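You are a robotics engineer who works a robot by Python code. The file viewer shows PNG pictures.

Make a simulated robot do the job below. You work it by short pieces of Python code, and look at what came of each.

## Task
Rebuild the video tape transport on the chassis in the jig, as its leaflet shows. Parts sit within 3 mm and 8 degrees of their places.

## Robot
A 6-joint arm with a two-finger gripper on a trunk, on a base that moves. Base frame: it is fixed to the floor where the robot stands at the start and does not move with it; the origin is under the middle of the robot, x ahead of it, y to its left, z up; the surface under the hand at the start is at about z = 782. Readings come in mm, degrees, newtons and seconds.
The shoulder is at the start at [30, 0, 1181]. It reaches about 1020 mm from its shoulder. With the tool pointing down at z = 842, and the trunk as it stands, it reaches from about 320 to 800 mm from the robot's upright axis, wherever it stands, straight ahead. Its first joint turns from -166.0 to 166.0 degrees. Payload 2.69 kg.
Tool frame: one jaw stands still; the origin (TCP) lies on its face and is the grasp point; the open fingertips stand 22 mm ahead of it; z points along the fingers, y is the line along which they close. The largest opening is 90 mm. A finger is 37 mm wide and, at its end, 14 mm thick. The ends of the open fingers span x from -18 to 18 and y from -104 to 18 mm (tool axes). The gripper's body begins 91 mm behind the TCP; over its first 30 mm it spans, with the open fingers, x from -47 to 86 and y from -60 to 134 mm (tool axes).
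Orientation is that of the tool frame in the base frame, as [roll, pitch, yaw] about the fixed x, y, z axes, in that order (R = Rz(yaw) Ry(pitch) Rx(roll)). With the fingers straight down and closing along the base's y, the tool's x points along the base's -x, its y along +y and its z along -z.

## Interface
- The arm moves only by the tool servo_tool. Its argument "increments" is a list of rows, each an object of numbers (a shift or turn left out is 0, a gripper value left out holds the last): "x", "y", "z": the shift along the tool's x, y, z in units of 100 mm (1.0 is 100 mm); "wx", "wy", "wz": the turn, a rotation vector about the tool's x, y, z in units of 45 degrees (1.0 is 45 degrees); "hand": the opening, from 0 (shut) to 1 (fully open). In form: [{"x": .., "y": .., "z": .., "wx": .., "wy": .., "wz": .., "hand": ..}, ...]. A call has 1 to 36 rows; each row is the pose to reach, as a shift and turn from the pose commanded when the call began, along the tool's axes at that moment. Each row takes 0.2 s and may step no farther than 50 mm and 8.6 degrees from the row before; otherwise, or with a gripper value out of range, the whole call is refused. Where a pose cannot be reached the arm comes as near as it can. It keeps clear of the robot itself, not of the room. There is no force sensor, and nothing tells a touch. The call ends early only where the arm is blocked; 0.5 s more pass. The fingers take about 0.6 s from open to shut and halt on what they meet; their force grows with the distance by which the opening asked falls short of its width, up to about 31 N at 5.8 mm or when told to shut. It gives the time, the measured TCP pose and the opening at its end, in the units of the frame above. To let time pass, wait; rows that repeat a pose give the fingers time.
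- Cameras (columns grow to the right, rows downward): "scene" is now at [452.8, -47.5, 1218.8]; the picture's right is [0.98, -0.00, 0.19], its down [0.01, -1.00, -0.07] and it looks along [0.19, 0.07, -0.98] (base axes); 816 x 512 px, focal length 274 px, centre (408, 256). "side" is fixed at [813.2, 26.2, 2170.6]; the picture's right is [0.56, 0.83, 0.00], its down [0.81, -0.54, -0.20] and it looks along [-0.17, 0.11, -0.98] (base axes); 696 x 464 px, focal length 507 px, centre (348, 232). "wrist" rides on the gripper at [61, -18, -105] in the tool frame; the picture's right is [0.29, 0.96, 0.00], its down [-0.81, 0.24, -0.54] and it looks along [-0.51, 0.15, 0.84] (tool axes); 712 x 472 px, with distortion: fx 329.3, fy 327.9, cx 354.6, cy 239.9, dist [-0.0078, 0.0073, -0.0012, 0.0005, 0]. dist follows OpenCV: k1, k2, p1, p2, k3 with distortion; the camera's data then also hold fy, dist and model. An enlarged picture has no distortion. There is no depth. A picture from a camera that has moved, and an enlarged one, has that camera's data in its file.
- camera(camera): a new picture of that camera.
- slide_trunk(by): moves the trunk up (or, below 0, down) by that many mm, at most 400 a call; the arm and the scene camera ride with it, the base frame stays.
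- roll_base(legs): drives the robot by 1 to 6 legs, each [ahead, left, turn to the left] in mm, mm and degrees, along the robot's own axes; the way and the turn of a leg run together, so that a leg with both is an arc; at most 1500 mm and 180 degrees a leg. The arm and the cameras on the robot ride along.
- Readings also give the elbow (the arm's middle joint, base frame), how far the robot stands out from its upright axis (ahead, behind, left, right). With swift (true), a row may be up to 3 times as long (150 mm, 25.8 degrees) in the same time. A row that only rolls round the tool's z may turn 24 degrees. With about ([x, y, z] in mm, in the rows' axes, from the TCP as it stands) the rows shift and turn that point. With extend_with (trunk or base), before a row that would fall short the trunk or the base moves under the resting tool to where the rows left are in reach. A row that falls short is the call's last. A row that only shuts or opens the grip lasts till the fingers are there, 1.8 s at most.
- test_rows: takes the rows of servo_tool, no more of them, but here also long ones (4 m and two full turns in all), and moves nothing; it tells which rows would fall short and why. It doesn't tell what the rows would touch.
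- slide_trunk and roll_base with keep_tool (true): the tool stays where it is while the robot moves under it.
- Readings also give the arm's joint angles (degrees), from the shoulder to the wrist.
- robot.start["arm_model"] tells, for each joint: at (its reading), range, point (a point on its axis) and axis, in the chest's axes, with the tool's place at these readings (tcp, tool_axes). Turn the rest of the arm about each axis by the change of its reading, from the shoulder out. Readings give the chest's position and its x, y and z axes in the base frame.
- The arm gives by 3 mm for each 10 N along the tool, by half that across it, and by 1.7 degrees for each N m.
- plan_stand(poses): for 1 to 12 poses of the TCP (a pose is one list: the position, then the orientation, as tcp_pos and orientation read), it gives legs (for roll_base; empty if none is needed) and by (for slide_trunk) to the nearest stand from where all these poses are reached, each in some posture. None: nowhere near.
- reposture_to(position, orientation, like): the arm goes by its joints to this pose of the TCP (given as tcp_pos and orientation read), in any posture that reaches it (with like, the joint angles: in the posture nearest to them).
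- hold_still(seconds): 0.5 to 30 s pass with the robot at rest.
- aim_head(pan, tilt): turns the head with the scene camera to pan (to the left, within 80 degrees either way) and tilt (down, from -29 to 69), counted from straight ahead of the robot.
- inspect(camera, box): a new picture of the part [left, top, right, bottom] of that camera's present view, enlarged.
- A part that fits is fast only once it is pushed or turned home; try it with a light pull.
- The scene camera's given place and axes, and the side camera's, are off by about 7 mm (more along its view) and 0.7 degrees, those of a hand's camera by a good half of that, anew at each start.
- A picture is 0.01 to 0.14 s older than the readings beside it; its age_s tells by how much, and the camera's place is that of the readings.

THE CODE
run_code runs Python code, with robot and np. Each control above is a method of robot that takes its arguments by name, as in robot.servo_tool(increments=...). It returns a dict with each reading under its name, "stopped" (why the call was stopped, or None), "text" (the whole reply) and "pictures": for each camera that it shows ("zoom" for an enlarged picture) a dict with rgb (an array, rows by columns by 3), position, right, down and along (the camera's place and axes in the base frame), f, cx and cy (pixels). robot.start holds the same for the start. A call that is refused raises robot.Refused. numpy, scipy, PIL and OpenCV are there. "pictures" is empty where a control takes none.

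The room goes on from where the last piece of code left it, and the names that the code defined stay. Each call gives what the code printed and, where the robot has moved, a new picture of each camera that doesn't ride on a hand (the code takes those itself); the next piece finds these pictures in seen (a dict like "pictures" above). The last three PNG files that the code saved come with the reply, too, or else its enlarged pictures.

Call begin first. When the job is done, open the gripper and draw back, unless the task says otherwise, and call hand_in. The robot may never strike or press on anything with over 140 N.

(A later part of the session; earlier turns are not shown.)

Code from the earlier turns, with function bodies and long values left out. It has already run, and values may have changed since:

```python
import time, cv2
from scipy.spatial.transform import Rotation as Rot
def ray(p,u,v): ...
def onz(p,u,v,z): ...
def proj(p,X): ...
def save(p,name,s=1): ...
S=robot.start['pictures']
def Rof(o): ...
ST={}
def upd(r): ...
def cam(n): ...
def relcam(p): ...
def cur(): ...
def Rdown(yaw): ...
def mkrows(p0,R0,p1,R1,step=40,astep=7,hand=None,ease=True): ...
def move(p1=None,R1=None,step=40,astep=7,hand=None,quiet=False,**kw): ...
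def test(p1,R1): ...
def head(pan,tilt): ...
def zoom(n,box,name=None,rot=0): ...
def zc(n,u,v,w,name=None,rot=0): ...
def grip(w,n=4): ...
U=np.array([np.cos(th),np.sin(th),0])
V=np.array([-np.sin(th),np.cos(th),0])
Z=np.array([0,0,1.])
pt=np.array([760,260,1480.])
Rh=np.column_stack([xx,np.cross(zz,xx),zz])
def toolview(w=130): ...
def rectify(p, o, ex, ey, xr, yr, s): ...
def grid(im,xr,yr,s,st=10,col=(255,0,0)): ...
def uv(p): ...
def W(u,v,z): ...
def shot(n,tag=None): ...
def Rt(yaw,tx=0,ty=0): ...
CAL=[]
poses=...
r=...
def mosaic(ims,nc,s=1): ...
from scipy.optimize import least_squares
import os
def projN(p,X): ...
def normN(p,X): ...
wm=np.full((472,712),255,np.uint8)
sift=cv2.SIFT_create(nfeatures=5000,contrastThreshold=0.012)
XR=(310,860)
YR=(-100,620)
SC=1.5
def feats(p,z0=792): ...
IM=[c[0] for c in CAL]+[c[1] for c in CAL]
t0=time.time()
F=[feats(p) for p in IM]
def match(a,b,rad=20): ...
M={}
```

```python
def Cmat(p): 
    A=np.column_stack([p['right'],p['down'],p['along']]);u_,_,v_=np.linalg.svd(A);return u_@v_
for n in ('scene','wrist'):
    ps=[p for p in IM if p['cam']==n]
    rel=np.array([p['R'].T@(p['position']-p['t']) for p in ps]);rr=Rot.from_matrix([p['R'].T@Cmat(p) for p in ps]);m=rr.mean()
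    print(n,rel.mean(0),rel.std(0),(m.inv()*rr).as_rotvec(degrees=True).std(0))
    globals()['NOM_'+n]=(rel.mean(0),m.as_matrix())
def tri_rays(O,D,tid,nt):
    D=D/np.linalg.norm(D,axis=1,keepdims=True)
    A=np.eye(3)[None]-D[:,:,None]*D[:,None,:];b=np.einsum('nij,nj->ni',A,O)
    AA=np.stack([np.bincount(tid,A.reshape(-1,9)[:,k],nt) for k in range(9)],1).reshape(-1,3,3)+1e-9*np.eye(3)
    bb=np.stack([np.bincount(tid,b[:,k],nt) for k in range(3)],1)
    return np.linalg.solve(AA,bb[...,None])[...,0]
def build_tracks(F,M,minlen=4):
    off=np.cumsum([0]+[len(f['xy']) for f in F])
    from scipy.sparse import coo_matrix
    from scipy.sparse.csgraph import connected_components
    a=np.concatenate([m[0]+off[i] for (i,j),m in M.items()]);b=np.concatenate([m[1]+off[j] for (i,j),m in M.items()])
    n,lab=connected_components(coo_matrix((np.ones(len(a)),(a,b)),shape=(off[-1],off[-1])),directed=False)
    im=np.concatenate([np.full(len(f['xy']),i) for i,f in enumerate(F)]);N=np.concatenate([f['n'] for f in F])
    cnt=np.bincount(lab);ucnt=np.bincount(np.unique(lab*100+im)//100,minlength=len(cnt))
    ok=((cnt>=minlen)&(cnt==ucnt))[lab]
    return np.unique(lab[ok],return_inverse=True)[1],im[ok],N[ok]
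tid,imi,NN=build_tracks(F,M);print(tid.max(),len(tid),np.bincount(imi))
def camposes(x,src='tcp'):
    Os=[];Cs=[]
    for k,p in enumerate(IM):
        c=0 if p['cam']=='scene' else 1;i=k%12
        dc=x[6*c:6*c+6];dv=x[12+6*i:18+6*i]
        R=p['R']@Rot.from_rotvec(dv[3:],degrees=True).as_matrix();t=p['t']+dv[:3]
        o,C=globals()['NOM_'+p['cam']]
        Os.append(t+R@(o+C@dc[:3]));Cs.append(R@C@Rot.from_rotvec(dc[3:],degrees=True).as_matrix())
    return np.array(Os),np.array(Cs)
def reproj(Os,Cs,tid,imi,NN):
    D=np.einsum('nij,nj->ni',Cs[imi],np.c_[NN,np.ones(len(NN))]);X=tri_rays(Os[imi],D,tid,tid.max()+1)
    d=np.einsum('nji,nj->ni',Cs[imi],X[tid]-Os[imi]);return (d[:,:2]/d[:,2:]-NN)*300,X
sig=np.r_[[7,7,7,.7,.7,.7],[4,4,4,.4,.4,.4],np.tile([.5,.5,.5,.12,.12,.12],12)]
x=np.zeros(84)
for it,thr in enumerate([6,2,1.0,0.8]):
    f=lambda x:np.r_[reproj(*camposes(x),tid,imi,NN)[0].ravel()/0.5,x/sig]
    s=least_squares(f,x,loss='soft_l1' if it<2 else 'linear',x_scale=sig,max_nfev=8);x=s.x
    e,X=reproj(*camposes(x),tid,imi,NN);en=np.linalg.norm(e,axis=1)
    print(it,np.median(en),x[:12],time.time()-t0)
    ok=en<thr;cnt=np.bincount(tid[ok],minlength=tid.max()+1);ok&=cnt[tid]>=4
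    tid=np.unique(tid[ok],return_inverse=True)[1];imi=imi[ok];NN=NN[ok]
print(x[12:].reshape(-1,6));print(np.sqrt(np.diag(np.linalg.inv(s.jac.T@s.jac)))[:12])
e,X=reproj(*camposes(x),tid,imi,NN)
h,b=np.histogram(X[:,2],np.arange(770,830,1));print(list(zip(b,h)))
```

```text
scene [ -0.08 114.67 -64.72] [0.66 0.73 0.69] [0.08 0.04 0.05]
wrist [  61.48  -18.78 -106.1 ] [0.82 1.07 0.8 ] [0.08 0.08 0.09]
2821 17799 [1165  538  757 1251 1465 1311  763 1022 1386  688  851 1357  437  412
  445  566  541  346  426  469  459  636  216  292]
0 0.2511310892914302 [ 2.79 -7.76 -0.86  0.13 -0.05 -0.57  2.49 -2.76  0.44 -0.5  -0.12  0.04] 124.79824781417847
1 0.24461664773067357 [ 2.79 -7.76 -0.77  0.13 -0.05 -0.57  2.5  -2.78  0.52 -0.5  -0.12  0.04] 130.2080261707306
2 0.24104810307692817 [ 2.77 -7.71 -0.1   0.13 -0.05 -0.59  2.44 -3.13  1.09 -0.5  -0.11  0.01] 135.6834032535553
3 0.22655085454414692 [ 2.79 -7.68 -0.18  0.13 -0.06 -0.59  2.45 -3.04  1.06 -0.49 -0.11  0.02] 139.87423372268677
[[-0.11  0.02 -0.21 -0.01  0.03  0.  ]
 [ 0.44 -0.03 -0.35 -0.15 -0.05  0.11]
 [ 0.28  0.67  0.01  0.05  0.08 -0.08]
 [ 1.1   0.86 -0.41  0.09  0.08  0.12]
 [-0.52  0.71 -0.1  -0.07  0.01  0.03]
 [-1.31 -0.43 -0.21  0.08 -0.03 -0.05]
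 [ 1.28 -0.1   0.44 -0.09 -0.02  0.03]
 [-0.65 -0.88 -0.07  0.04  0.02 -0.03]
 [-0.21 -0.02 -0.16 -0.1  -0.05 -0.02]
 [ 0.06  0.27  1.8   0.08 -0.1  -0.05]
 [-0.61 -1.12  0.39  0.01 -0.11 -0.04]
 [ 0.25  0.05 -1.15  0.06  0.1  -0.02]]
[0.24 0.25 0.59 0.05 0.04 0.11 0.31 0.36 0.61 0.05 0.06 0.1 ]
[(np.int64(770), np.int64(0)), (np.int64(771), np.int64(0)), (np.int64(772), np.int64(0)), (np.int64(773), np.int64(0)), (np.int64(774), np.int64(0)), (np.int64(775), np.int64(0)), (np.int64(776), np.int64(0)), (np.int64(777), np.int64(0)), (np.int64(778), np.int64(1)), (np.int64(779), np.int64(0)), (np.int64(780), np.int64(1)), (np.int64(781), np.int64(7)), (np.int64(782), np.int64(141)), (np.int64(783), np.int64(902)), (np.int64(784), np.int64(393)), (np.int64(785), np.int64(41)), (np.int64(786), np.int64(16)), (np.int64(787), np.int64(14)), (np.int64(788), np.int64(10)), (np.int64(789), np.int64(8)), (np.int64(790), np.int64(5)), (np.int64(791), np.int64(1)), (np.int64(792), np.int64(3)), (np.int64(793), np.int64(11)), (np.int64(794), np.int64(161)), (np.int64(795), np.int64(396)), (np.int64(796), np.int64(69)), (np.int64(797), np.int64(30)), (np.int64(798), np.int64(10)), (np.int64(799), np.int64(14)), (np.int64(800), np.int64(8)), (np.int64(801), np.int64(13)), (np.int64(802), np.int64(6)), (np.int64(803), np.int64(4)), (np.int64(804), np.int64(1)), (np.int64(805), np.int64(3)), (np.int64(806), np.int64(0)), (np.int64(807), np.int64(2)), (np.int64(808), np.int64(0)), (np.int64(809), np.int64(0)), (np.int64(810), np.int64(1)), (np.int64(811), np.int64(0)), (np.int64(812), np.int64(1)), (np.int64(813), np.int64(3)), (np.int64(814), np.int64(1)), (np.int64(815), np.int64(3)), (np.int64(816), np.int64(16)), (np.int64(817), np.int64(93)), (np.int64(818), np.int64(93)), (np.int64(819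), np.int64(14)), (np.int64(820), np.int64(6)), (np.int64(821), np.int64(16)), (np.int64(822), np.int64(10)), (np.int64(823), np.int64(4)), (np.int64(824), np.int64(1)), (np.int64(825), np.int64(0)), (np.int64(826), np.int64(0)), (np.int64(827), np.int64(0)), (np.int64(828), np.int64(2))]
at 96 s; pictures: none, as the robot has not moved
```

```python
Os,Cs=camposes(x)
for k,p in enumerate(IM):
    C=Cmat(p);print(p['cam'],k%12,C.T@(Os[k]-p['position']),Rot.from_matrix(C.T@Cs[k]).as_rotvec(degrees=True), p['R'].T@(p['position']-p['t']))
Xu=np.c_[X@U,X@V,X[:,2]]
for lo,hi in((781,786),(793,798),(815,820)):
    m=(Xu[:,2]>lo)&(Xu[:,2]<hi)
    if lo==815: m&=(Xu[:,0]<530)&(Xu[:,1]>140)&(Xu[:,1]<400)
    A=np.c_[np.ones(m.sum()),Xu[m,0]-450,Xu[m,1]-270]
    s_=least_squares(lambda c:A@c-Xu[m,2],[lo+2,0,0],loss='cauchy',f_scale=0.3);print(m.sum(),s_.x[0],np.degrees(s_.x[1:]),Xu[m].mean(0))
```

```text
scene 0 [ 3.04 -7.74 -0.2 ] [ 0.14 -0.09 -0.59] [  0.25 114.59 -64.5 ]
scene 1 [ 2.51 -7.68 -0.24] [ 0.15 -0.05 -0.59] [ -1.03 114.59 -64.74]
scene 2 [ 2.81 -7.15 -0.26] [ 0.19 -0.08 -0.62] [ -0.08 115.92 -64.8 ]
scene 3 [ 3.06 -8.06 -0.33] [ 0.11 -0.12 -0.53] [ -1.05 115.34 -63.77]
scene 4 [ 2.85 -7.59 -0.14] [ 0.11 -0.06 -0.58] [  0.78 114.59 -64.8 ]
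scene 5 [ 2.77 -7.86 -0.11] [ 0.07 -0.01 -0.6 ] [ -0.7  113.42 -64.39]
scene 6 [ 2.51 -7.74  0.26] [ 0.11 -0.05 -0.57] [ -0.04 115.82 -65.36]
scene 7 [ 2.96 -7.61 -0.26] [ 0.16 -0.06 -0.6 ] [  1.14 114.35 -64.5 ]
scene 8 [ 2.73 -7.99 -0.14] [ 0.13 -0.01 -0.61] [  0.05 114.44 -64.8 ]
scene 9 [ 2.2  -7.68 -0.05] [ 0.12  0.03 -0.58] [ -0.07 114.45 -66.43]
scene 10 [ 3.   -7.56 -0.41] [ 0.19 -0.07 -0.6 ] [  0.53 113.57 -64.93]
scene 11 [ 2.94 -7.56 -0.23] [ 0.13 -0.12 -0.59] [ -0.69 114.92 -63.61]
wrist 0 [ 1.66 -2.23  1.25] [-0.49 -0.15  0.08] [  62.51  -18.26 -105.65]
wrist 1 [ 2.45 -2.31  1.32] [-0.51 -0.13 -0.02] [  61.81  -19.06 -105.61]
wrist 2 [ 1.53 -2.34 -0.09] [-0.52 -0.1   0.09] [  61.45  -17.2  -105.11]
wrist 3 [ 2.36 -3.88  0.97] [-0.46 -0.16 -0.01] [  59.76  -17.23 -105.97]
wrist 4 [ 2.22 -3.46  1.18] [-0.41 -0.11  0.05] [  62.14  -18.66 -106.32]
wrist 5 [ 2.83 -3.06  1.35] [-0.59 -0.02 -0.06] [  60.79  -20.24 -106.14]
wrist 6 [ 2.44 -3.74  1.4 ] [-0.49 -0.16  0.02] [  61.49  -17.48 -106.73]
wrist 7 [ 3.21 -2.95  1.98] [-0.52 -0.11  0.06] [  62.75  -20.07 -106.81]
wrist 8 [ 2.54 -3.    0.54] [-0.53 -0.16 -0.03] [  61.39  -18.81 -105.39]
wrist 9 [ 3.1  -3.83  0.52] [-0.57 -0.04  0.  ] [  60.94  -19.32 -107.75]
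wrist 10 [ 2.8  -3.03  1.58] [-0.42 -0.04  0.03] [  62.05  -20.43 -106.88]
wrist 11 [ 2.39 -2.81  0.74] [-0.42 -0.11  0.02] [  60.64  -18.57 -104.89]
1484 783.4905314925908 [0.08 0.07] [487.14 369.27 783.72]
667 796.0166619734556 [-0.17  0.03] [701.34 354.82 795.43]
209 818.0108806311702 [ 0.03 -0.01] [434.52 277.54 817.93]
at 96 s; pictures: none, as the robot has not moved
```

```python
def toolfromscene(p):
    o,C=NOM_scene;R=Cmat(p)@C.T;return p['position']-R@o,R
TP=[toolfromscene(IM[i]) for i in range(12)]
def camposes2(x):
    Os=[];Cs=[]
    for k,p in enumerate(IM):
        c=0 if p['cam']=='scene' else 1;i=k%12
        dc=x[6*c:6*c+6];dv=x[12+6*i:18+6*i]
        R=TP[i][1]@Rot.from_rotvec(dv[3:],degrees=True).as_matrix();t=TP[i][0]+dv[:3]
        o,C=globals()['NOM_'+p['cam']]
        Os.append(t+R@(o+C@dc[:3]));Cs.append(R@C@Rot.from_rotvec(dc[3:],degrees=True).as_matrix())
    return np.array(Os),np.array(Cs)
for sp,sa in((0.3,0.06),(0.01,0.002)):
    sig2=np.r_[[7,7,7,.7,.7,.7],[4,4,4,.4,.4,.4],np.tile([sp]*3+[sa]*3,12)]
    f=lambda x:np.r_[reproj(*camposes2(x),tid,imi,NN)[0].ravel()/0.3,x/sig2]
    s=least_squares(f,np.r_[x[:12],np.zeros(72)],x_scale=sig2,max_nfev=8)
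    e,X=reproj(*camposes2(s.x),tid,imi,NN);print(np.sqrt((e**2).mean()),s.x[:12]);print(s.x[12:].reshape(-1,6).std(0))
    if sp==0.3: x2=s.x.copy();print(x2[12:].reshape(-1,6))
print([p['head'] for p in IM[:12]])
print(IM[0]['position'],IM[0]['right'].tolist())
```

```text
0.218974600885204 [ 2.93 -7.75  0.6   0.13 -0.03 -0.53  2.52 -3.46  1.68 -0.51 -0.15  0.06]
[0.18 0.1  0.15 0.03 0.03 0.02]
[[ 0.13  0.05  0.02  0.01  0.01 -0.  ]
 [-0.16  0.05  0.05 -0.02 -0.03 -0.  ]
 [-0.05 -0.19  0.08 -0.04  0.03 -0.02]
 [ 0.29 -0.03  0.23  0.03  0.03  0.05]
 [-0.1   0.01 -0.09 -0.01 -0.01  0.01]
 [ 0.1   0.05 -0.01  0.02 -0.03 -0.01]
 [ 0.01  0.23 -0.42 -0.03  0.   -0.  ]
 [ 0.14  0.05  0.04  0.    0.01 -0.01]
 [-0.23  0.04  0.04  0.03 -0.01 -0.02]
 [-0.27 -0.1   0.01  0.03 -0.05  0.02]
 [-0.14 -0.08  0.06 -0.03 -0.01 -0.02]
 [ 0.29 -0.07 -0.01 -0.    0.04  0.  ]]
0.2243147274159649 [ 2.83 -7.81  0.59  0.13 -0.02 -0.55  2.42 -3.65  1.53 -0.53 -0.14  0.04]
[0.02 0.02 0.02 0.   0.   0.  ]
[[0.0, 0.1], [0.0, 0.1], [0.0, 0.1], [0.0, 0.1], [0.0, 0.1], [0.0, 0.1], [0.0, 0.1], [0.0, 0.1], [0.0, 0.1], [0.0, 0.1], [0.0, 0.1], [0.0, 0.1]]
[ 506.4  170.8 1084.7] [0.9676, -0.2524, 0.0037]
at 96 s; pictures: none, as the robot has not moved
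```

```python
xc=s.x[:12].copy()
e,X=reproj(*camposes2(s.x),tid,imi,NN);Xu=np.c_[X@U,X@V,X[:,2]]
for lo,hi in((780,786),(814,820)):
    m=(Xu[:,2]>lo)&(Xu[:,2]<hi)
    if lo==814: m&=(Xu[:,0]<530)&(Xu[:,1]>140)&(Xu[:,1]<400)
    A=np.c_[np.ones(m.sum()),Xu[m,0]-450,Xu[m,1]-270]
    s_=least_squares(lambda c:A@c-Xu[m,2],[lo+2,0,0],loss='cauchy',f_scale=0.3);print(m.sum(),s_.x[0],np.degrees(s_.x[1:]))
def rv(w): return Rot.from_rotvec(w,degrees=True).as_matrix()
HM={'rel':NOM_scene}   # given scene pose in the tool frame for the present head angles
RELS=[]
def setpose(p,o,C):
    p['position']=o;p['right'],p['down'],p['along']=C[:,0],C[:,1],C[:,2];return p
TT={}
def sense():
    r=robot.camera(camera='scene');upd(r);p=dict(r['pictures']['scene']);C=Cmat(p)
    o,Cr=HM['rel'];R=C@Cr.T;t=p['position']-R@o
    tr,Rr=cur();RELS.append(np.r_[R.T@(tr-t),Rot.from_matrix(R.T@Rr).as_rotvec(degrees=True)])
    TT.update(t=t,R=R,go=p['position'].copy(),gC=C)
    setpose(p,p['position']+C@xc[:3],C@rv(xc[3:6]));p.update(cam='scene',t=t,R=R);TT['scene']=p
    ow,Cw=NOM_wrist;TT['wo']=t+R@(ow+Cw@xc[6:9]);TT['wC']=R@Cw@rv(xc[9:12])
    return p
def wrist():
    r=robot.camera(camera='wrist');p=dict(r['pictures']['wrist']);TT['wg']=Cmat(p)
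    setpose(p,TT['wo'],TT['wC']);p.update(cam='wrist',t=TT['t'],R=TT['R']);TT['wrist']=p;return p
def head(pan,tilt):
    sense();t,R=TT['t'],TT['R']
    upd(robot.aim_head(pan=pan,tilt=tilt));upd(robot.hold_still(seconds=0.5))
    p=robot.camera(camera='scene')['pictures']['scene']
    HM['rel']=(R.T@(p['position']-t),R.T@Cmat(p))
    if pan==0 and tilt==0:
        print('head home diff',HM['rel'][0]-NOM_scene[0],Rot.from_matrix(NOM_scene[1].T@HM['rel'][1]).as_rotvec(degrees=True));HM['rel']=NOM_scene
    sense()
move(W(440,150,960),Rt(0));upd(robot.hold_still(seconds=0.5))
a=sense();w=wrist()
z=robot.inspect(camera='scene',box=[300,200,504,328])['pictures']['zoom'];print({k:v for k,v in z.items() if k!='rgb'},z['rgb'].shape,TT['go'],TT['gC'].T)
z2=robot.inspect(camera='wrist',box=[450,100,628,218])['pictures']['zoom'];print({k:v for k,v in z2.items() if k!='rgb'},z2['rgb'].shape,TT['wg'].T)
```

```text
1505 782.2976197191372 [0.08 0.05]
217 816.8054816689653 [ 0.05 -0.04]
-> [462.2, 33.6, 957.2] [179.9, -0.3, 165.4] w 90.1 stop None
{'position': array([ 492. ,  144.8, 1021.7]), 'right': array([ 0.97, -0.25, -0.01]), 'down': array([-0.25, -0.97, -0.  ]), 'along': array([-0.01,  0.  , -1.  ]), 'f': 1093.8, 'cx': 432.0, 'cy': 224.0, 'age_s': 0.031} (512, 816, 3) [ 492.   144.8 1021.7] [[ 0.97 -0.25 -0.01]
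 [-0.25 -0.97 -0.  ]
 [-0.01  0.   -1.  ]]
{'position': array([ 399.6,   30.5, 1063.1]), 'right': array([-0.04,  1.  ,  0.  ]), 'down': array([0.85, 0.03, 0.53]), 'along': array([ 0.53,  0.02, -0.85]), 'f': 1315.8, 'cx': -381.1, 'cy': 561.2, 'age_s': 0.045} (475, 712, 3) [[-0.04  1.    0.  ]
 [ 0.85  0.03  0.53]
 [ 0.53  0.02 -0.85]]
at 99 s; pictures: scene, side, 157_zoom.png, 158_zoom.png
```

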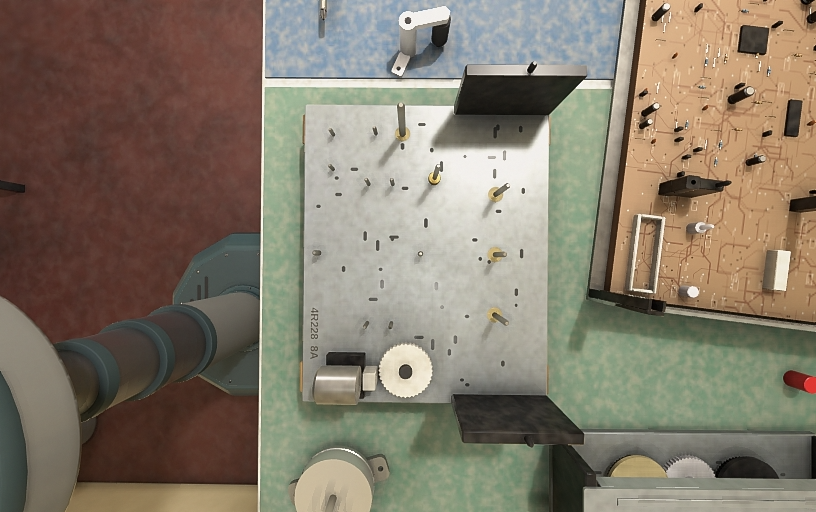

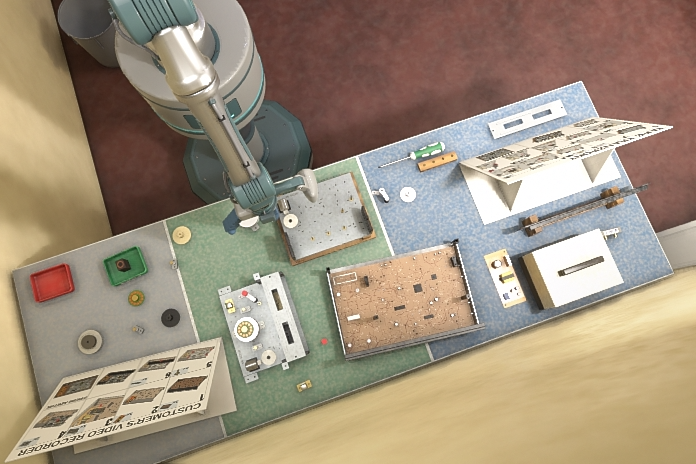

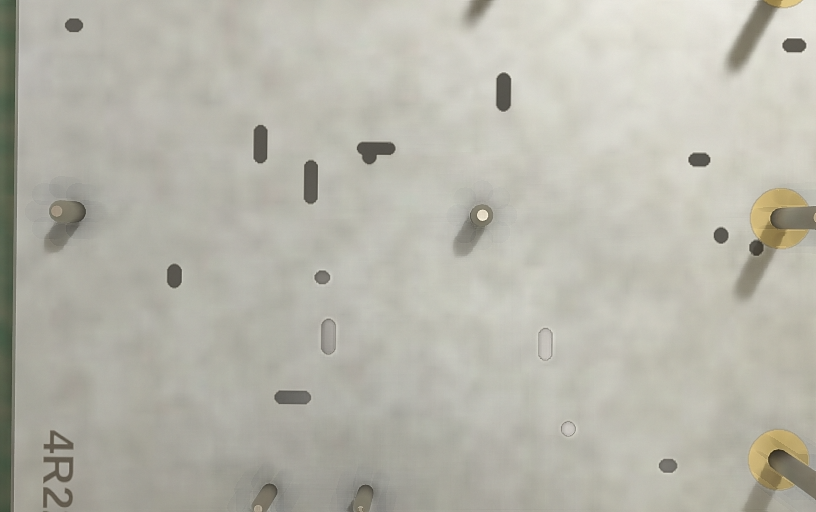

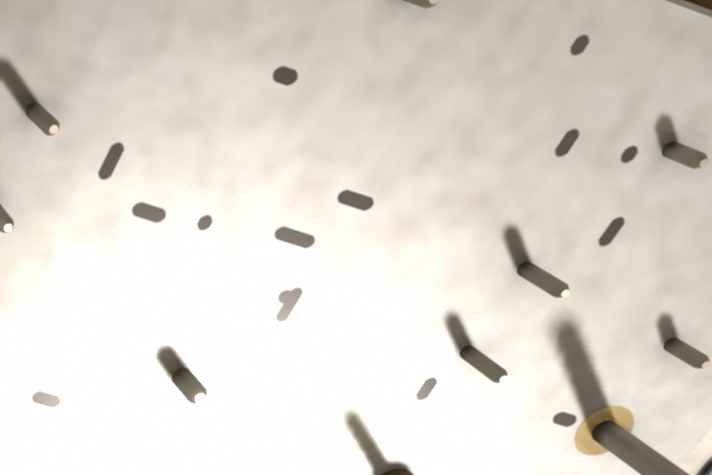

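```python
ZT=782.3;ZC=816.8
def T3(X): X=np.asarray(X);return np.array([X@U,X@V,X[2]])
def zat(n,X,w=136):
    base=TT[n] if n=='scene' else setpose(dict(S['wrist']),TT['wo'],TT['wC'])
    c=proj(base,X);Wd,H={'scene':(816,512),'wrist':(712,472)}[n];h=w*H/Wd
    u=min(max(c[0],w/2),Wd-w/2);v=min(max(c[1],h/2),H-h/2)
    p=dict(robot.inspect(camera=n,box=[int(round(b)) for b in (u-w/2,v-h/2,u+w/2,v+h/2)])['pictures']['zoom'])
    setpose(p,base['position'],Cmat(base));p.update(cam=n,t=TT['t'],R=TT['R']);return p
px=dict(h1=(333,134),h2=(333,169),ps=(376,133),pt=(402,134),gl1=(368,184),gl2=(392,184),cap=(434,178),rl=(495,194),idl=(495,254),rr=(494,315),d1=(319,253),d2=(420,254),gr1=(367,324),gr2=(391,324))
PIN0={k:onz(a,*v,ZC) for k,v in px.items()}
PIN0['wl']=onz(a,531,70,880);PIN0['wr']=onz(a,528,438,880)
for k,v in PIN0.items(): print(k,T3(v))
H0=dict(h1=10,h2=10,ps=10,pt=45,gl1=14,gl2=14,cap=30,rl=25,idl=22,rr=25,d1=10,d2=10,gr1=14,gr2=14,wl=5,wr=5)
PV={k:[] for k in PIN0}
def pinviews():
    sense()
    for k in PIN0: PV[k].append(zat('scene',PIN0[k]+Z*H0[k]/2))
pinviews()
for p_,R_ in (((360,130,935),Rt(0)),((530,190,950),Rt(0))):
    move(W(*p_),R_);upd(robot.hold_still(seconds=0.7));pinviews()
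def vertview(p,X,xr,zr,s):
    d=np.array(X)-p['position'];d[2]=0;d/=np.linalg.norm(d);ex=np.cross(d,Z)
    return grid(rectify(p,[X[0],X[1],0],ex,-Z,xr,(-zr[1],-zr[0]),s),xr,(-zr[1],-zr[0]),s,5)
def topview(p,X,r,s,st=5):
    c=T3(X);xr=(c[0]-r,c[0]+r);yr=(-c[1]-r,-c[1]+r)
    im=rectify(p,[0,0,c[2]],U,-V,xr,yr,s)
    return grid(im,xr,yr,s,st) if st else im
ks=list(PIN0)
save(mosaic([topview(PV[k][i],PIN0[k]+Z*H0[k],10,10,0) for i in range(3) for k in ks[:8]],8),'a.png')
save(mosaic([topview(PV[k][i],PIN0[k]+Z*H0[k],10,10,0) for i in range(3) for k in ks[8:]],8),'b.png')
```

```text
h1 [383.25 364.09 816.8 ]
h2 [383.58 337.84 816.8 ]
ps [415.49 365.11 816.8 ]
pt [434.97 364.53 816.8 ]
gl1 [409.96 326.85 816.8 ]
gl2 [427.92 327.02 816.8 ]
cap [459.26 331.81 816.8 ]
rl [504.86 320.3  816.8 ]
idl [505.33 275.56 816.8 ]
rr [505.07 230.11 816.8 ]
d1 [373.85 274.8  816.8 ]
d2 [449.45 274.91 816.8 ]
gr1 [410.46 222.16 816.8 ]
gr2 [428.4 222.4 816.8]
wl [503.23 369.71 880.  ]
wr [503.63 180.43 880.  ]
-> [378.4, 33.4, 935.4] [179.8, 0.2, 165.4] w 90.1 stop None
-> [561.6, 47.1, 950.5] [-179.9, 0.1, 164.8] w 90.1 stop None
at 103 s; pictures: scene, side, a.png, b.png
```

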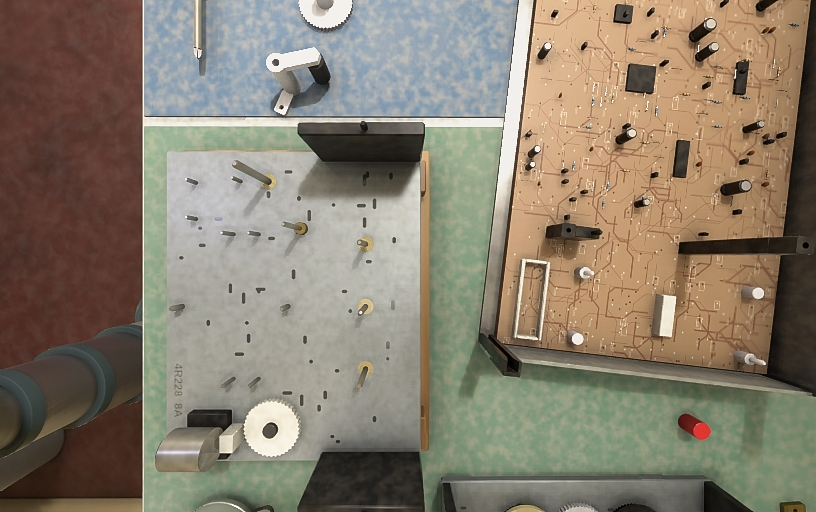

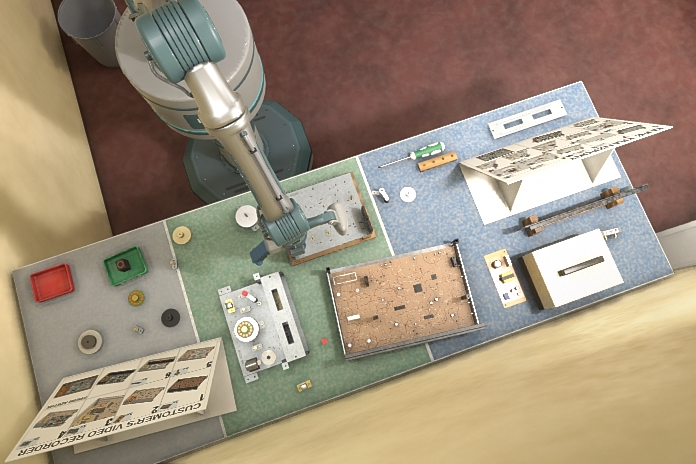

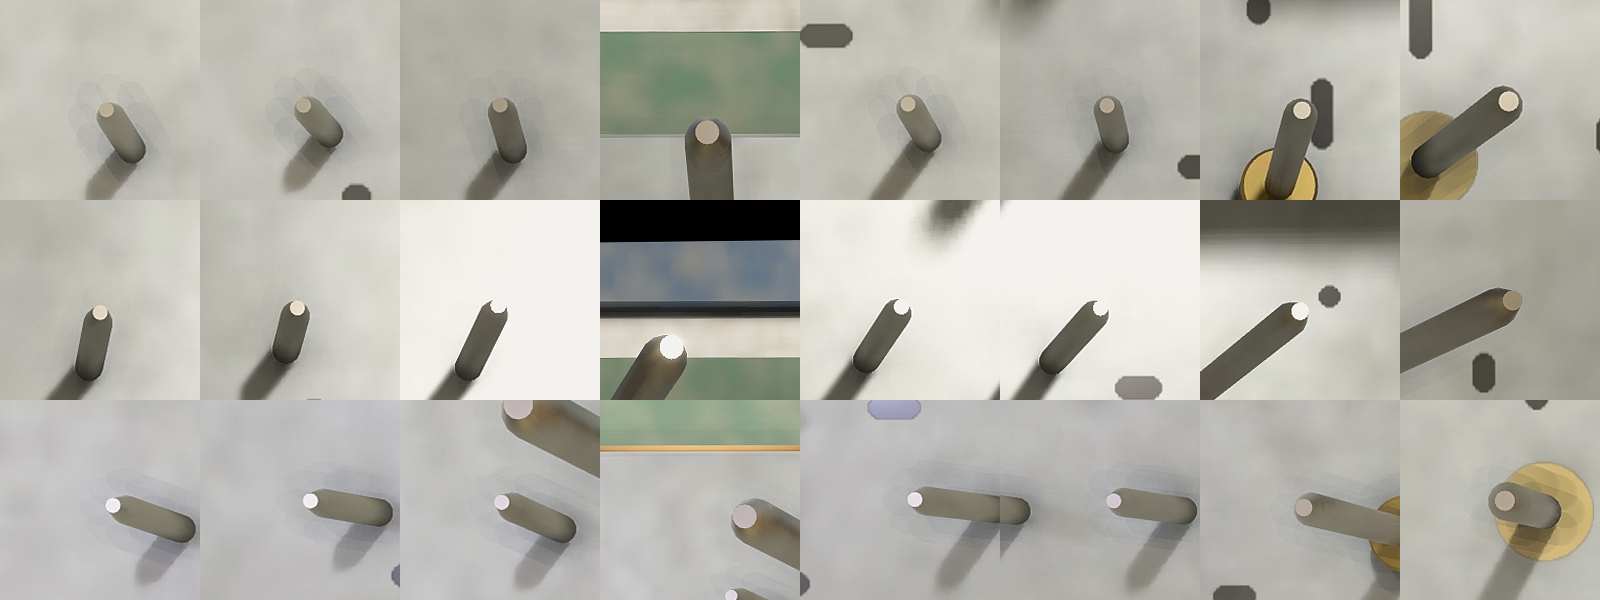

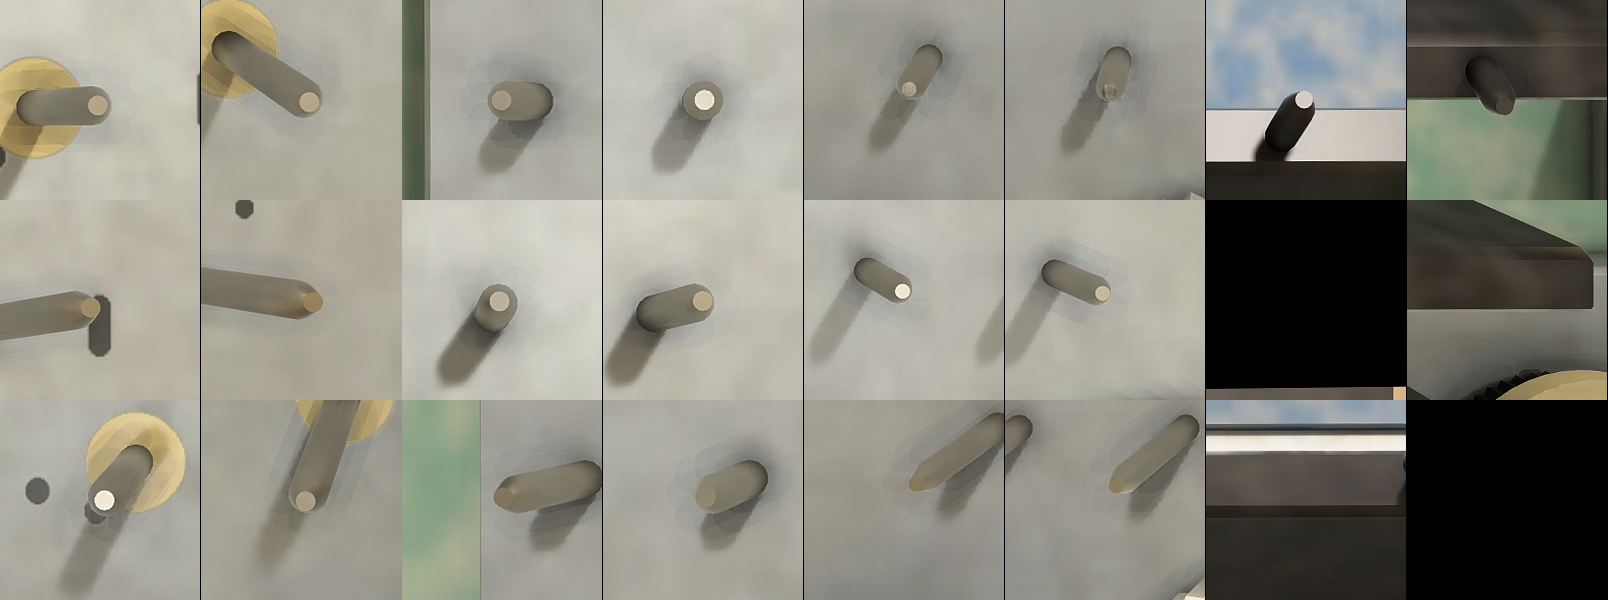

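```python
def tri(obs):
    # obs: list of (camera origin, point on ray)
    O=np.array([o for o,_ in obs]);D=np.array([p-o for o,p in obs]);X=tri_rays(O,D,np.zeros(len(O),int),1)[0]
    D/=np.linalg.norm(D,axis=1,keepdims=True);return X,np.linalg.norm(np.cross(X-O,D),axis=1)
def tv2w(X,r,s,u,v):
    c=T3(X);return W(c[0]-r+u/s,c[1]+r-v/s,c[2])
A_=[[(106,110),(303,105),(500,104),(707,132),(908,104),(1107,105),(1302,110),(1508,101)],[(100,313),(297,308),(498,305),(672,347),(902,306),(1101,307),(1300,311),(1512,300)],[(113,506),(310,501),(502,502),(744,517),(915,500),(1114,501),(1303,507),(1505,501)]]
B_=[[(98,105),(309,102),(501,100),(704,100),(909,90),(1109,92)],[(90,307),(313,302),(499,301),(703,301),(902,291),(1103,293)],[(105,500),(305,501),(506,496),(707,497),(917,485),(1116,486)]]
PIN={}
for L,kk,tw in((A_,ks[:8],200),(B_,ks[8:14],201)):
    for j,k in enumerate(kk):
        obs=[(PV[k][i]['position'],tv2w(PIN0[k]+Z*H0[k],10,10,L[i][j][0]-tw*j-0.3,L[i][j][1]-200*i-0.3)) for i in range(3)]
        PIN[k],e=tri(obs);print(k,T3(PIN[k]),'h',round(PIN[k][2]-ZC,1),e)
for k in ('wl','wr'):
    o=PV[k][0]['position'];X=tv2w(PIN0[k]+Z*5,10,10,98,102);PIN0[k]=o+(X-o)*(872-o[2])/(X[2]-o[2]);H0[k]=0;print(T3(PIN0[k]))
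    PV[k]=[PV[k][0]]
for p_,R_ in (((530,160,1000),Rt(0)),((400,200,1000),Rt(0))):
    move(W(*p_),R_);upd(robot.hold_still(seconds=0.7));sense()
    for k in('wl','wr'): PV[k].append(zat('scene',PIN0[k]))
save(mosaic([topview(PV[k][i],PIN0[k],15,10,0)[:300,:300] for k in ('wl','wr') for i in range(3)],3),'a.png')
```

```text
h1 [383.39 363.84 825.33] h 8.5 [0.03 0.07 0.09]
h2 [383.41 337.88 825.33] h 8.5 [0.02 0.08 0.1 ]
ps [415.4  365.   826.33] h 9.5 [0.03 0.05 0.08]
pt [435.4  364.89 855.5 ] h 38.7 [0.02 0.07 0.09]
gl1 [410.51 326.92 829.41] h 12.6 [0.05 0.04 0.07]
gl2 [428.51 326.99 829.42] h 12.6 [0.05 0.04 0.08]
cap [459.45 331.03 846.44] h 29.6 [0.07 0.1  0.17]
rl [505.45 320.12 842.39] h 25.6 [0.05 0.06 0.09]
idl [505.59 275.16 837.32] h 20.5 [0.06 0.07 0.12]
rr [505.59 230.14 842.42] h 25.6 [0.06 0.13 0.18]
d1 [373.51 274.91 825.97] h 9.2 [0.1  0.11 0.15]
d2 [449.6 275.  826.3] h 9.5 [0.08 0.12 0.14]
gr1 [410.68 222.84 829.23] h 12.4 [0.06 0.03 0.08]
gr2 [428.68 222.96 829.4 ] h 12.6 [0.1  0.09 0.18]
[508.87 378.75 872.  ]
[509.3 171.4 872. ]
-> [555.4, 20.5, 998.2] [-180.0, 0.2, 165.4] w 90.1 stop None
-> [437.3, 93.0, 1002.8] [-179.8, 0.2, 165.5] w 90.1 stop None
at 106 s; pictures: scene, side, a.png
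```

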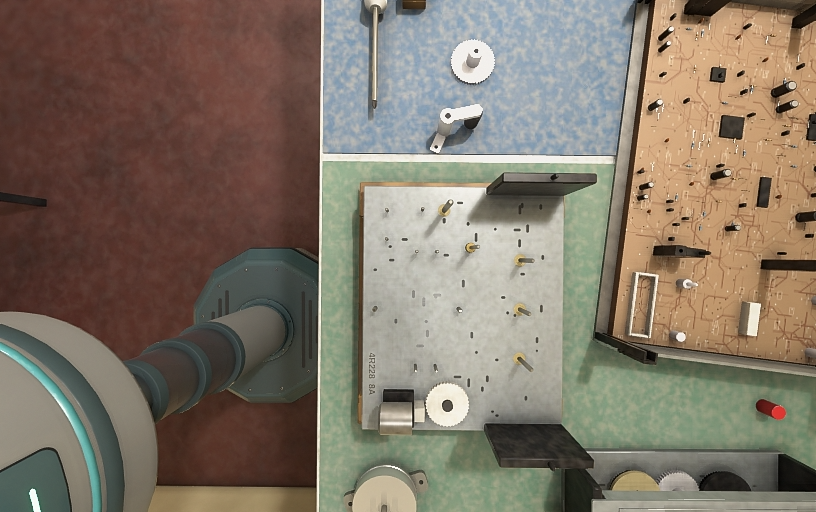

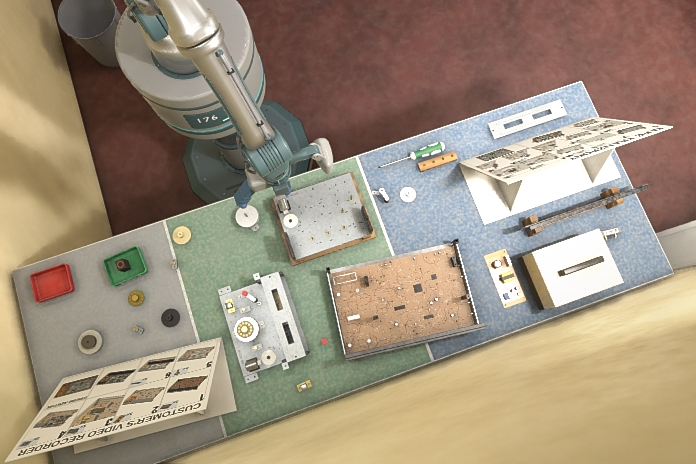

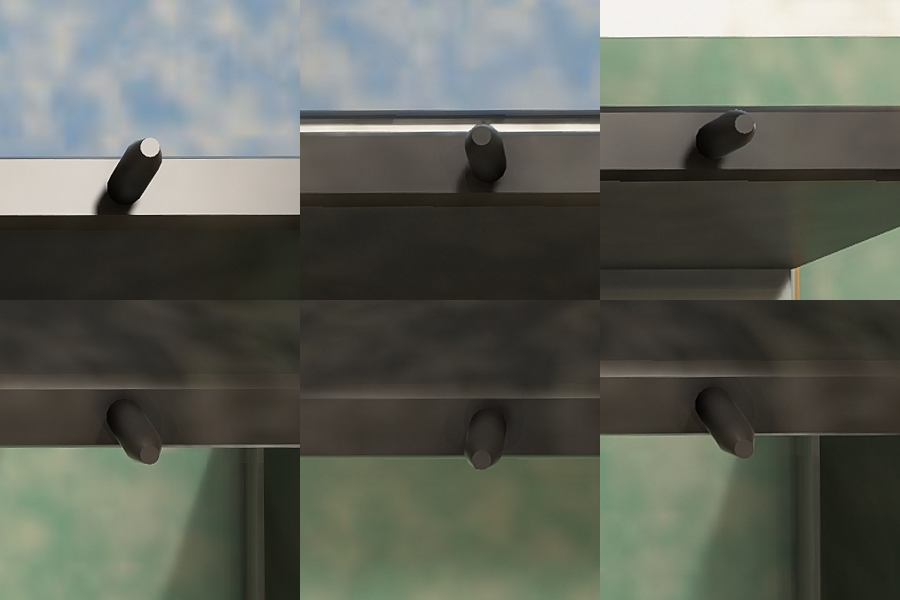

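```python
for k,L in (('wl',[(150,148),(182,135),(144,124)]),('wr',[(149,155),(182,160),(143,149)])):
    PIN[k],e=tri([(PV[k][i]['position'],tv2w(PIN0[k],15,10,*L[i])) for i in range(3)]);print(k,T3(PIN[k]),PIN[k][2]-ZC,e)
a=TT['scene'];G0=onz(a,473,62,ZT+3);A0=onz(a,446,125,ZT+10);print(T3(G0),T3(A0))
GV=[];AV=[]
for p_,R_ in (((465,390,900),Rt(0)),((340,400,880),Rt(0,0,-25)),((440,290,930),Rt(0,-20,0))):
    r=move(W(*p_),R_)
    if r['stopped']: break
    upd(robot.hold_still(seconds=0.7));sense();GV.append(zat('scene',G0,170));AV.append(zat('scene',A0,200))
save(mosaic(GV+AV,3,0.65),'a.png')
```

```text
wl [511.42 383.1  866.24] 49.44133611215295 [0.06 0.07 0.04]
wr [511.83 166.89 866.09] 49.29162304315844 [0.03 0.01 0.03]
[467.1  522.96 785.3 ] [439.21 454.57 792.3 ]
-> [548.5, 257.7, 898.5] [-179.9, 0.0, 165.5] w 90.1 stop None
-> [428.7, 301.2, 882.7] [179.9, 24.9, 164.8] w 90.1 stop None
-> [500.3, 168.6, 930.0] [159.6, -0.1, 165.7] w 90.1 stop None
at 113 s; pictures: scene, side, a.png
```

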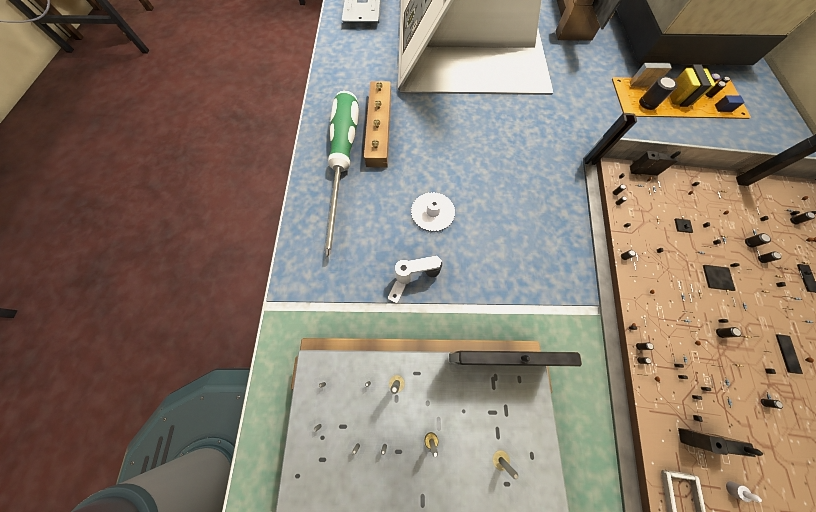

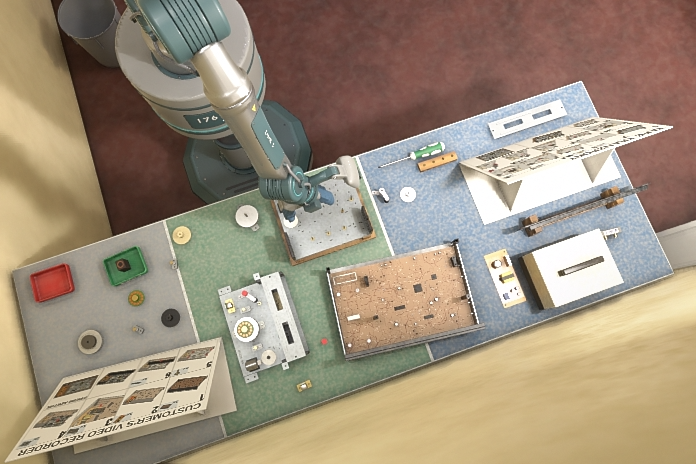

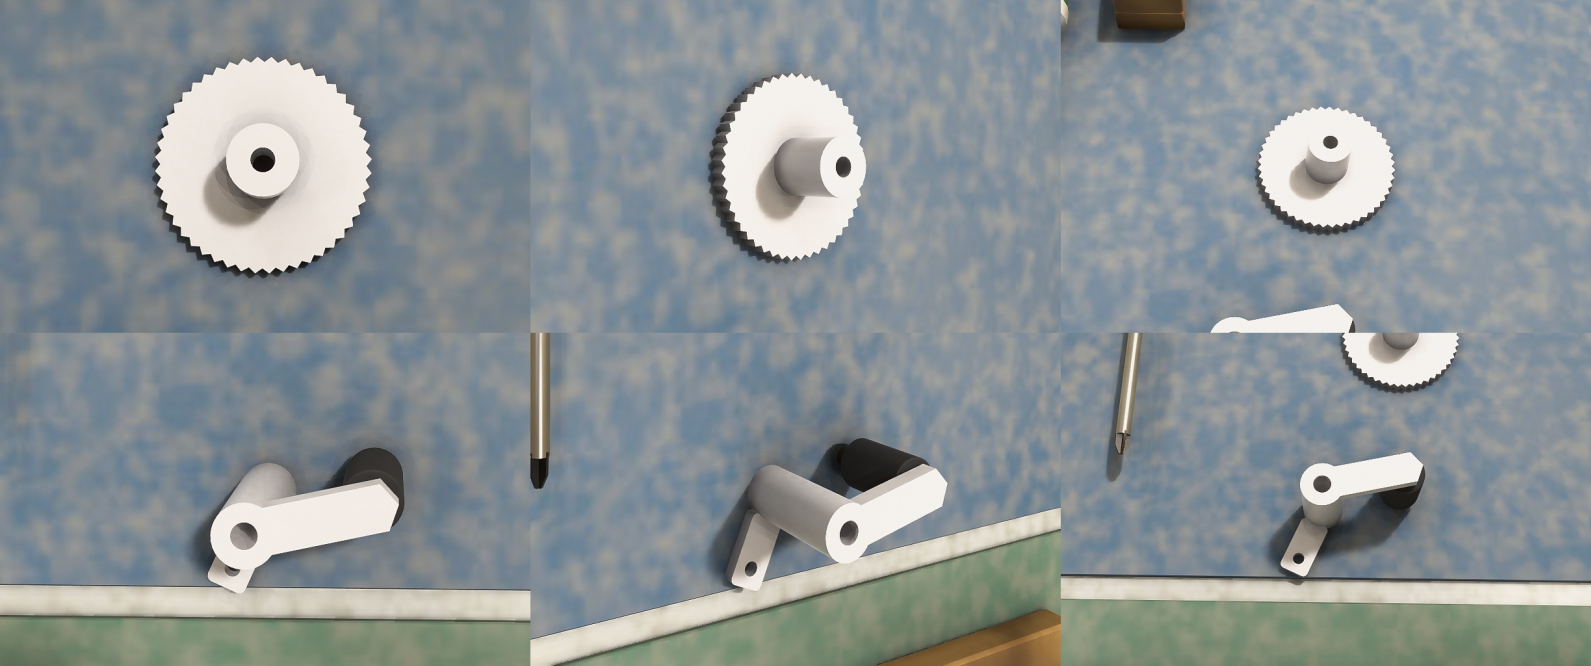

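```python
from scipy.ndimage import map_coordinates,gaussian_filter
def basis(n):
    n=np.array(n,float);n/=np.linalg.norm(n);a=U-(U@n)*n;a/=np.linalg.norm(a);return a,np.cross(n,a),n
def circ(c,r,n=Z,N=72):
    a,b,n=basis(n);t=np.arange(N)*2*np.pi/N;e=np.cos(t)[:,None]*a+np.sin(t)[:,None]*b;return np.array(c)+r*e,e
def smooth(p):
    if '_g' not in p: p['_g']=[gaussian_filter(p['rgb'][...,k].astype(np.float32),1.0) for k in range(3)]
    return p['_g']
def edges(p,P,E,rng):
    # search along 3D direction E (mm) for the strongest edge; returns pixel, normal, strength
    ss=np.linspace(-rng,rng,41);Q=projN(p,P[:,None]+ss[None,:,None]*E[:,None])-0.5
    v=np.stack([map_coordinates(g,[Q[...,1],Q[...,0]],order=1,mode='nearest') for g in smooth(p)],-1)
    L=np.linalg.norm(Q[:,1]-Q[:,0],axis=-1)[:,None]
    gr=np.linalg.norm(v[:,2:]-v[:,:-2],axis=-1)/(2*L);j=gr[:,1:-1].argmax(1)+1;i=np.arange(len(P))
    a,b,c=gr[i,j-1],gr[i,j],gr[i,j+1];ok=(b>=a)&(b>=c);off=np.clip(0.5*(a-c)/(a-2*b+c-1e-9),-.5,.5)
    s=ss[j+1]+off*(ss[1]-ss[0]);q=projN(p,P+s[:,None]*E)
    H,Wd=p['rgb'].shape[:2];ok&=(q[:,0]>3)&(q[:,0]<Wd-3)&(q[:,1]>3)&(q[:,1]<H-3)
    return q,b*ok
def rayN(p,q):
    x=(q[:,0]-p['cx'])/p['f'];y=(q[:,1]-p['cy'])/p.get('fy',p['f']);return p['along']+x[:,None]*p['right']+y[:,None]*p['down']
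def fitc(views,c,r,n=Z,free='xyzr',rngs=(1.5,0.8,0.4,0.3),thr=2.5,arc=None,pr=True):
    c=np.array(c,float);n=np.array(n,float)/np.linalg.norm(n)
    for rng in rngs:
        P,E=circ(c,r,n);obs=[]
        for p in views:
            q,g=edges(p,P,E,rng);ok=g>thr
            if arc is not None:
                d=p['position']-c;d-=(d@n)*n;d/=np.linalg.norm(d);ok&=(E@d>=arc[0])&(E@d<=arc[1])
            obs.append((p['position'],rayN(p,q[ok])))
        a,b,_=basis(n)
        def unpack(x):
            d=dict(zip(free,x));return c+a*d.get('x',0)+b*d.get('y',0)+n*d.get('z',0),r+d.get('r',0),(n+a*d.get('a',0)/57.3+b*d.get('b',0)/57.3)
        def f(x):
            cc,rr,nn=unpack(x);return np.concatenate([np.linalg.norm(o+D*(((cc-o)@nn)/(D@nn))[:,None]-cc,axis=1)-rr for o,D in obs])
        s=least_squares(f,np.zeros(len(free)),loss='cauchy',f_scale=max(rng/8,0.04));c,r,n=unpack(s.x);n=n/np.linalg.norm(n)
    if pr: print('circle',T3(c),'d %.2f'%(2*r),'tilt',np.degrees(T3(n)[:2]),'n',[len(D) for o,D in obs],'inl %.2f'%np.mean(abs(s.fun)<0.12))
    return c,r,n
def draw(p,curves,col=(255,0,0)):
    im=np.ascontiguousarray(p['rgb']).copy()
    for P in curves:
        for q in projN(p,P)-0.5: cv2.circle(im,(int(q[0]*16),int(q[1]*16)),14,col,-1,cv2.LINE_AA,4)
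    return im
def trip(views,pix):
    X,e=tri([(p['position'],p['position']+ray(p,*q)) for p,q in zip(views,pix)]);print('pt',T3(X),e);return X
k=0.65
g=trip(GV,[(263/k,160/k),((843-530.4)/k,167/k),((1330-1060.8)/k,142/k)])
gh=fitc(GV,g,2.3);gt=fitc(GV,gh[0],6.5);gd=fitc(GV,gt[0]-12*Z,19,rngs=(2,1.5,1.2))
ah=trip(AV,[(244/k,(536-332.8)/k),((849-530.4)/k,(533-332.8)/k),((1322-1060.8)/k,(484-332.8)/k)])
ah=fitc(AV,ah,2.6);at=fitc(AV,ah[0],6)
as_=trip(AV[1:],[((751-530.4)/k,(569-332.8)/k),((1298.5-1060.8)/k,(558.5-332.8)/k)]);as_=fitc(AV[1:],as_,1.8,rngs=(.8,.4,.3))
print(np.linalg.norm((as_[0]-ah[0])[:2]))
save(mosaic([draw(p,[circ(*c)[0] for c in (gh,gt,gd)]+[circ(gt[0]-12*Z,gt[1])[0]]) for p in GV]+[draw(p,[circ(*c)[0] for c in (ah,at,as_)]) for p in AV],3,0.65),'a.png')
```

```text
pt [466.72 523.13 800.59] [0.16 0.06 0.16]
circle [466.83 523.11 800.56] d 4.68 tilt [0. 0.] n [72, 72, 72] inl 0.95
circle [466.83 523.11 800.56] d 13.97 tilt [0. 0.] n [70, 52, 30] inl 0.95
circle [466.83 523.1  786.22] d 44.18 tilt [0. 0.] n [72, 72, 72] inl 0.44
pt [438.34 453.53 812.52] [0.08 0.01 0.08]
circle [438.37 453.52 812.56] d 5.68 tilt [0. 0.] n [72, 72, 72] inl 0.99
circle [438.35 453.51 812.56] d 13.97 tilt [0. 0.] n [55, 55, 55] inl 0.92
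pt [430.23 435.25 785.64] [0. 0.]
circle [430.25 435.27 785.63] d 3.83 tilt [0. 0.] n [72, 72] inl 0.94
19.975381122813527
at 113 s; pictures: a.png
```

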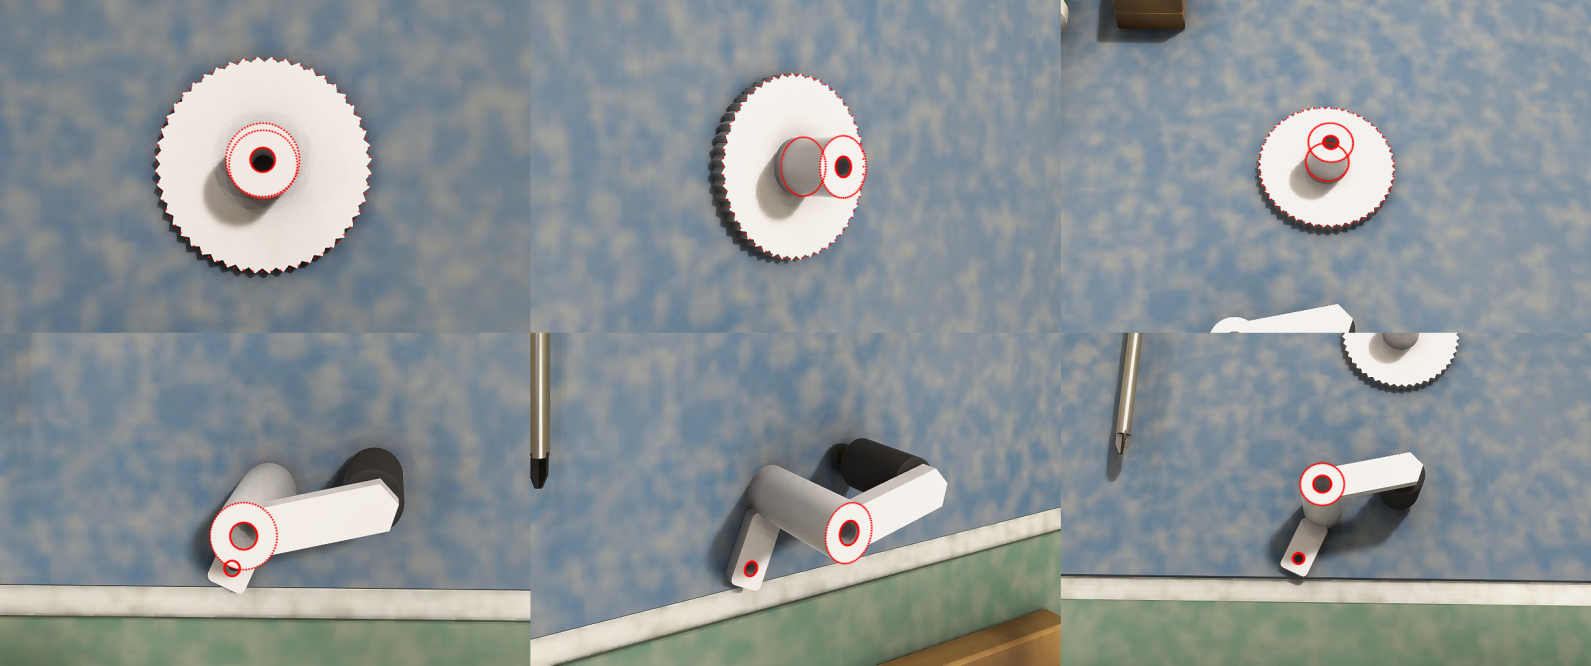

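```python
move(W(430,200,1050),Rt(0));move(W(430,-300,1100),Rt(0));upd(robot.hold_still(seconds=0.5));a=sense()
print(ST['joint angles'])
save(grid(rectify(a,[0,0,ZT+3],U,-V,(280,880),(-200,560),1.4),(280,880),(-200,560),1.4,50),'a.png')
```

```text
-> [486.3, 137.5, 975.4] [167.1, 0.4, 165.7] w 90.1 stop None
-> [428.3, -78.3, 1022.5] [169.8, 1.2, 165.3] w 90.1 stop None
[12.3, 24.5, 0.0, 118.7, -163.6, -38.5, 155.5]
at 117 s; pictures: scene, side, a.png
```

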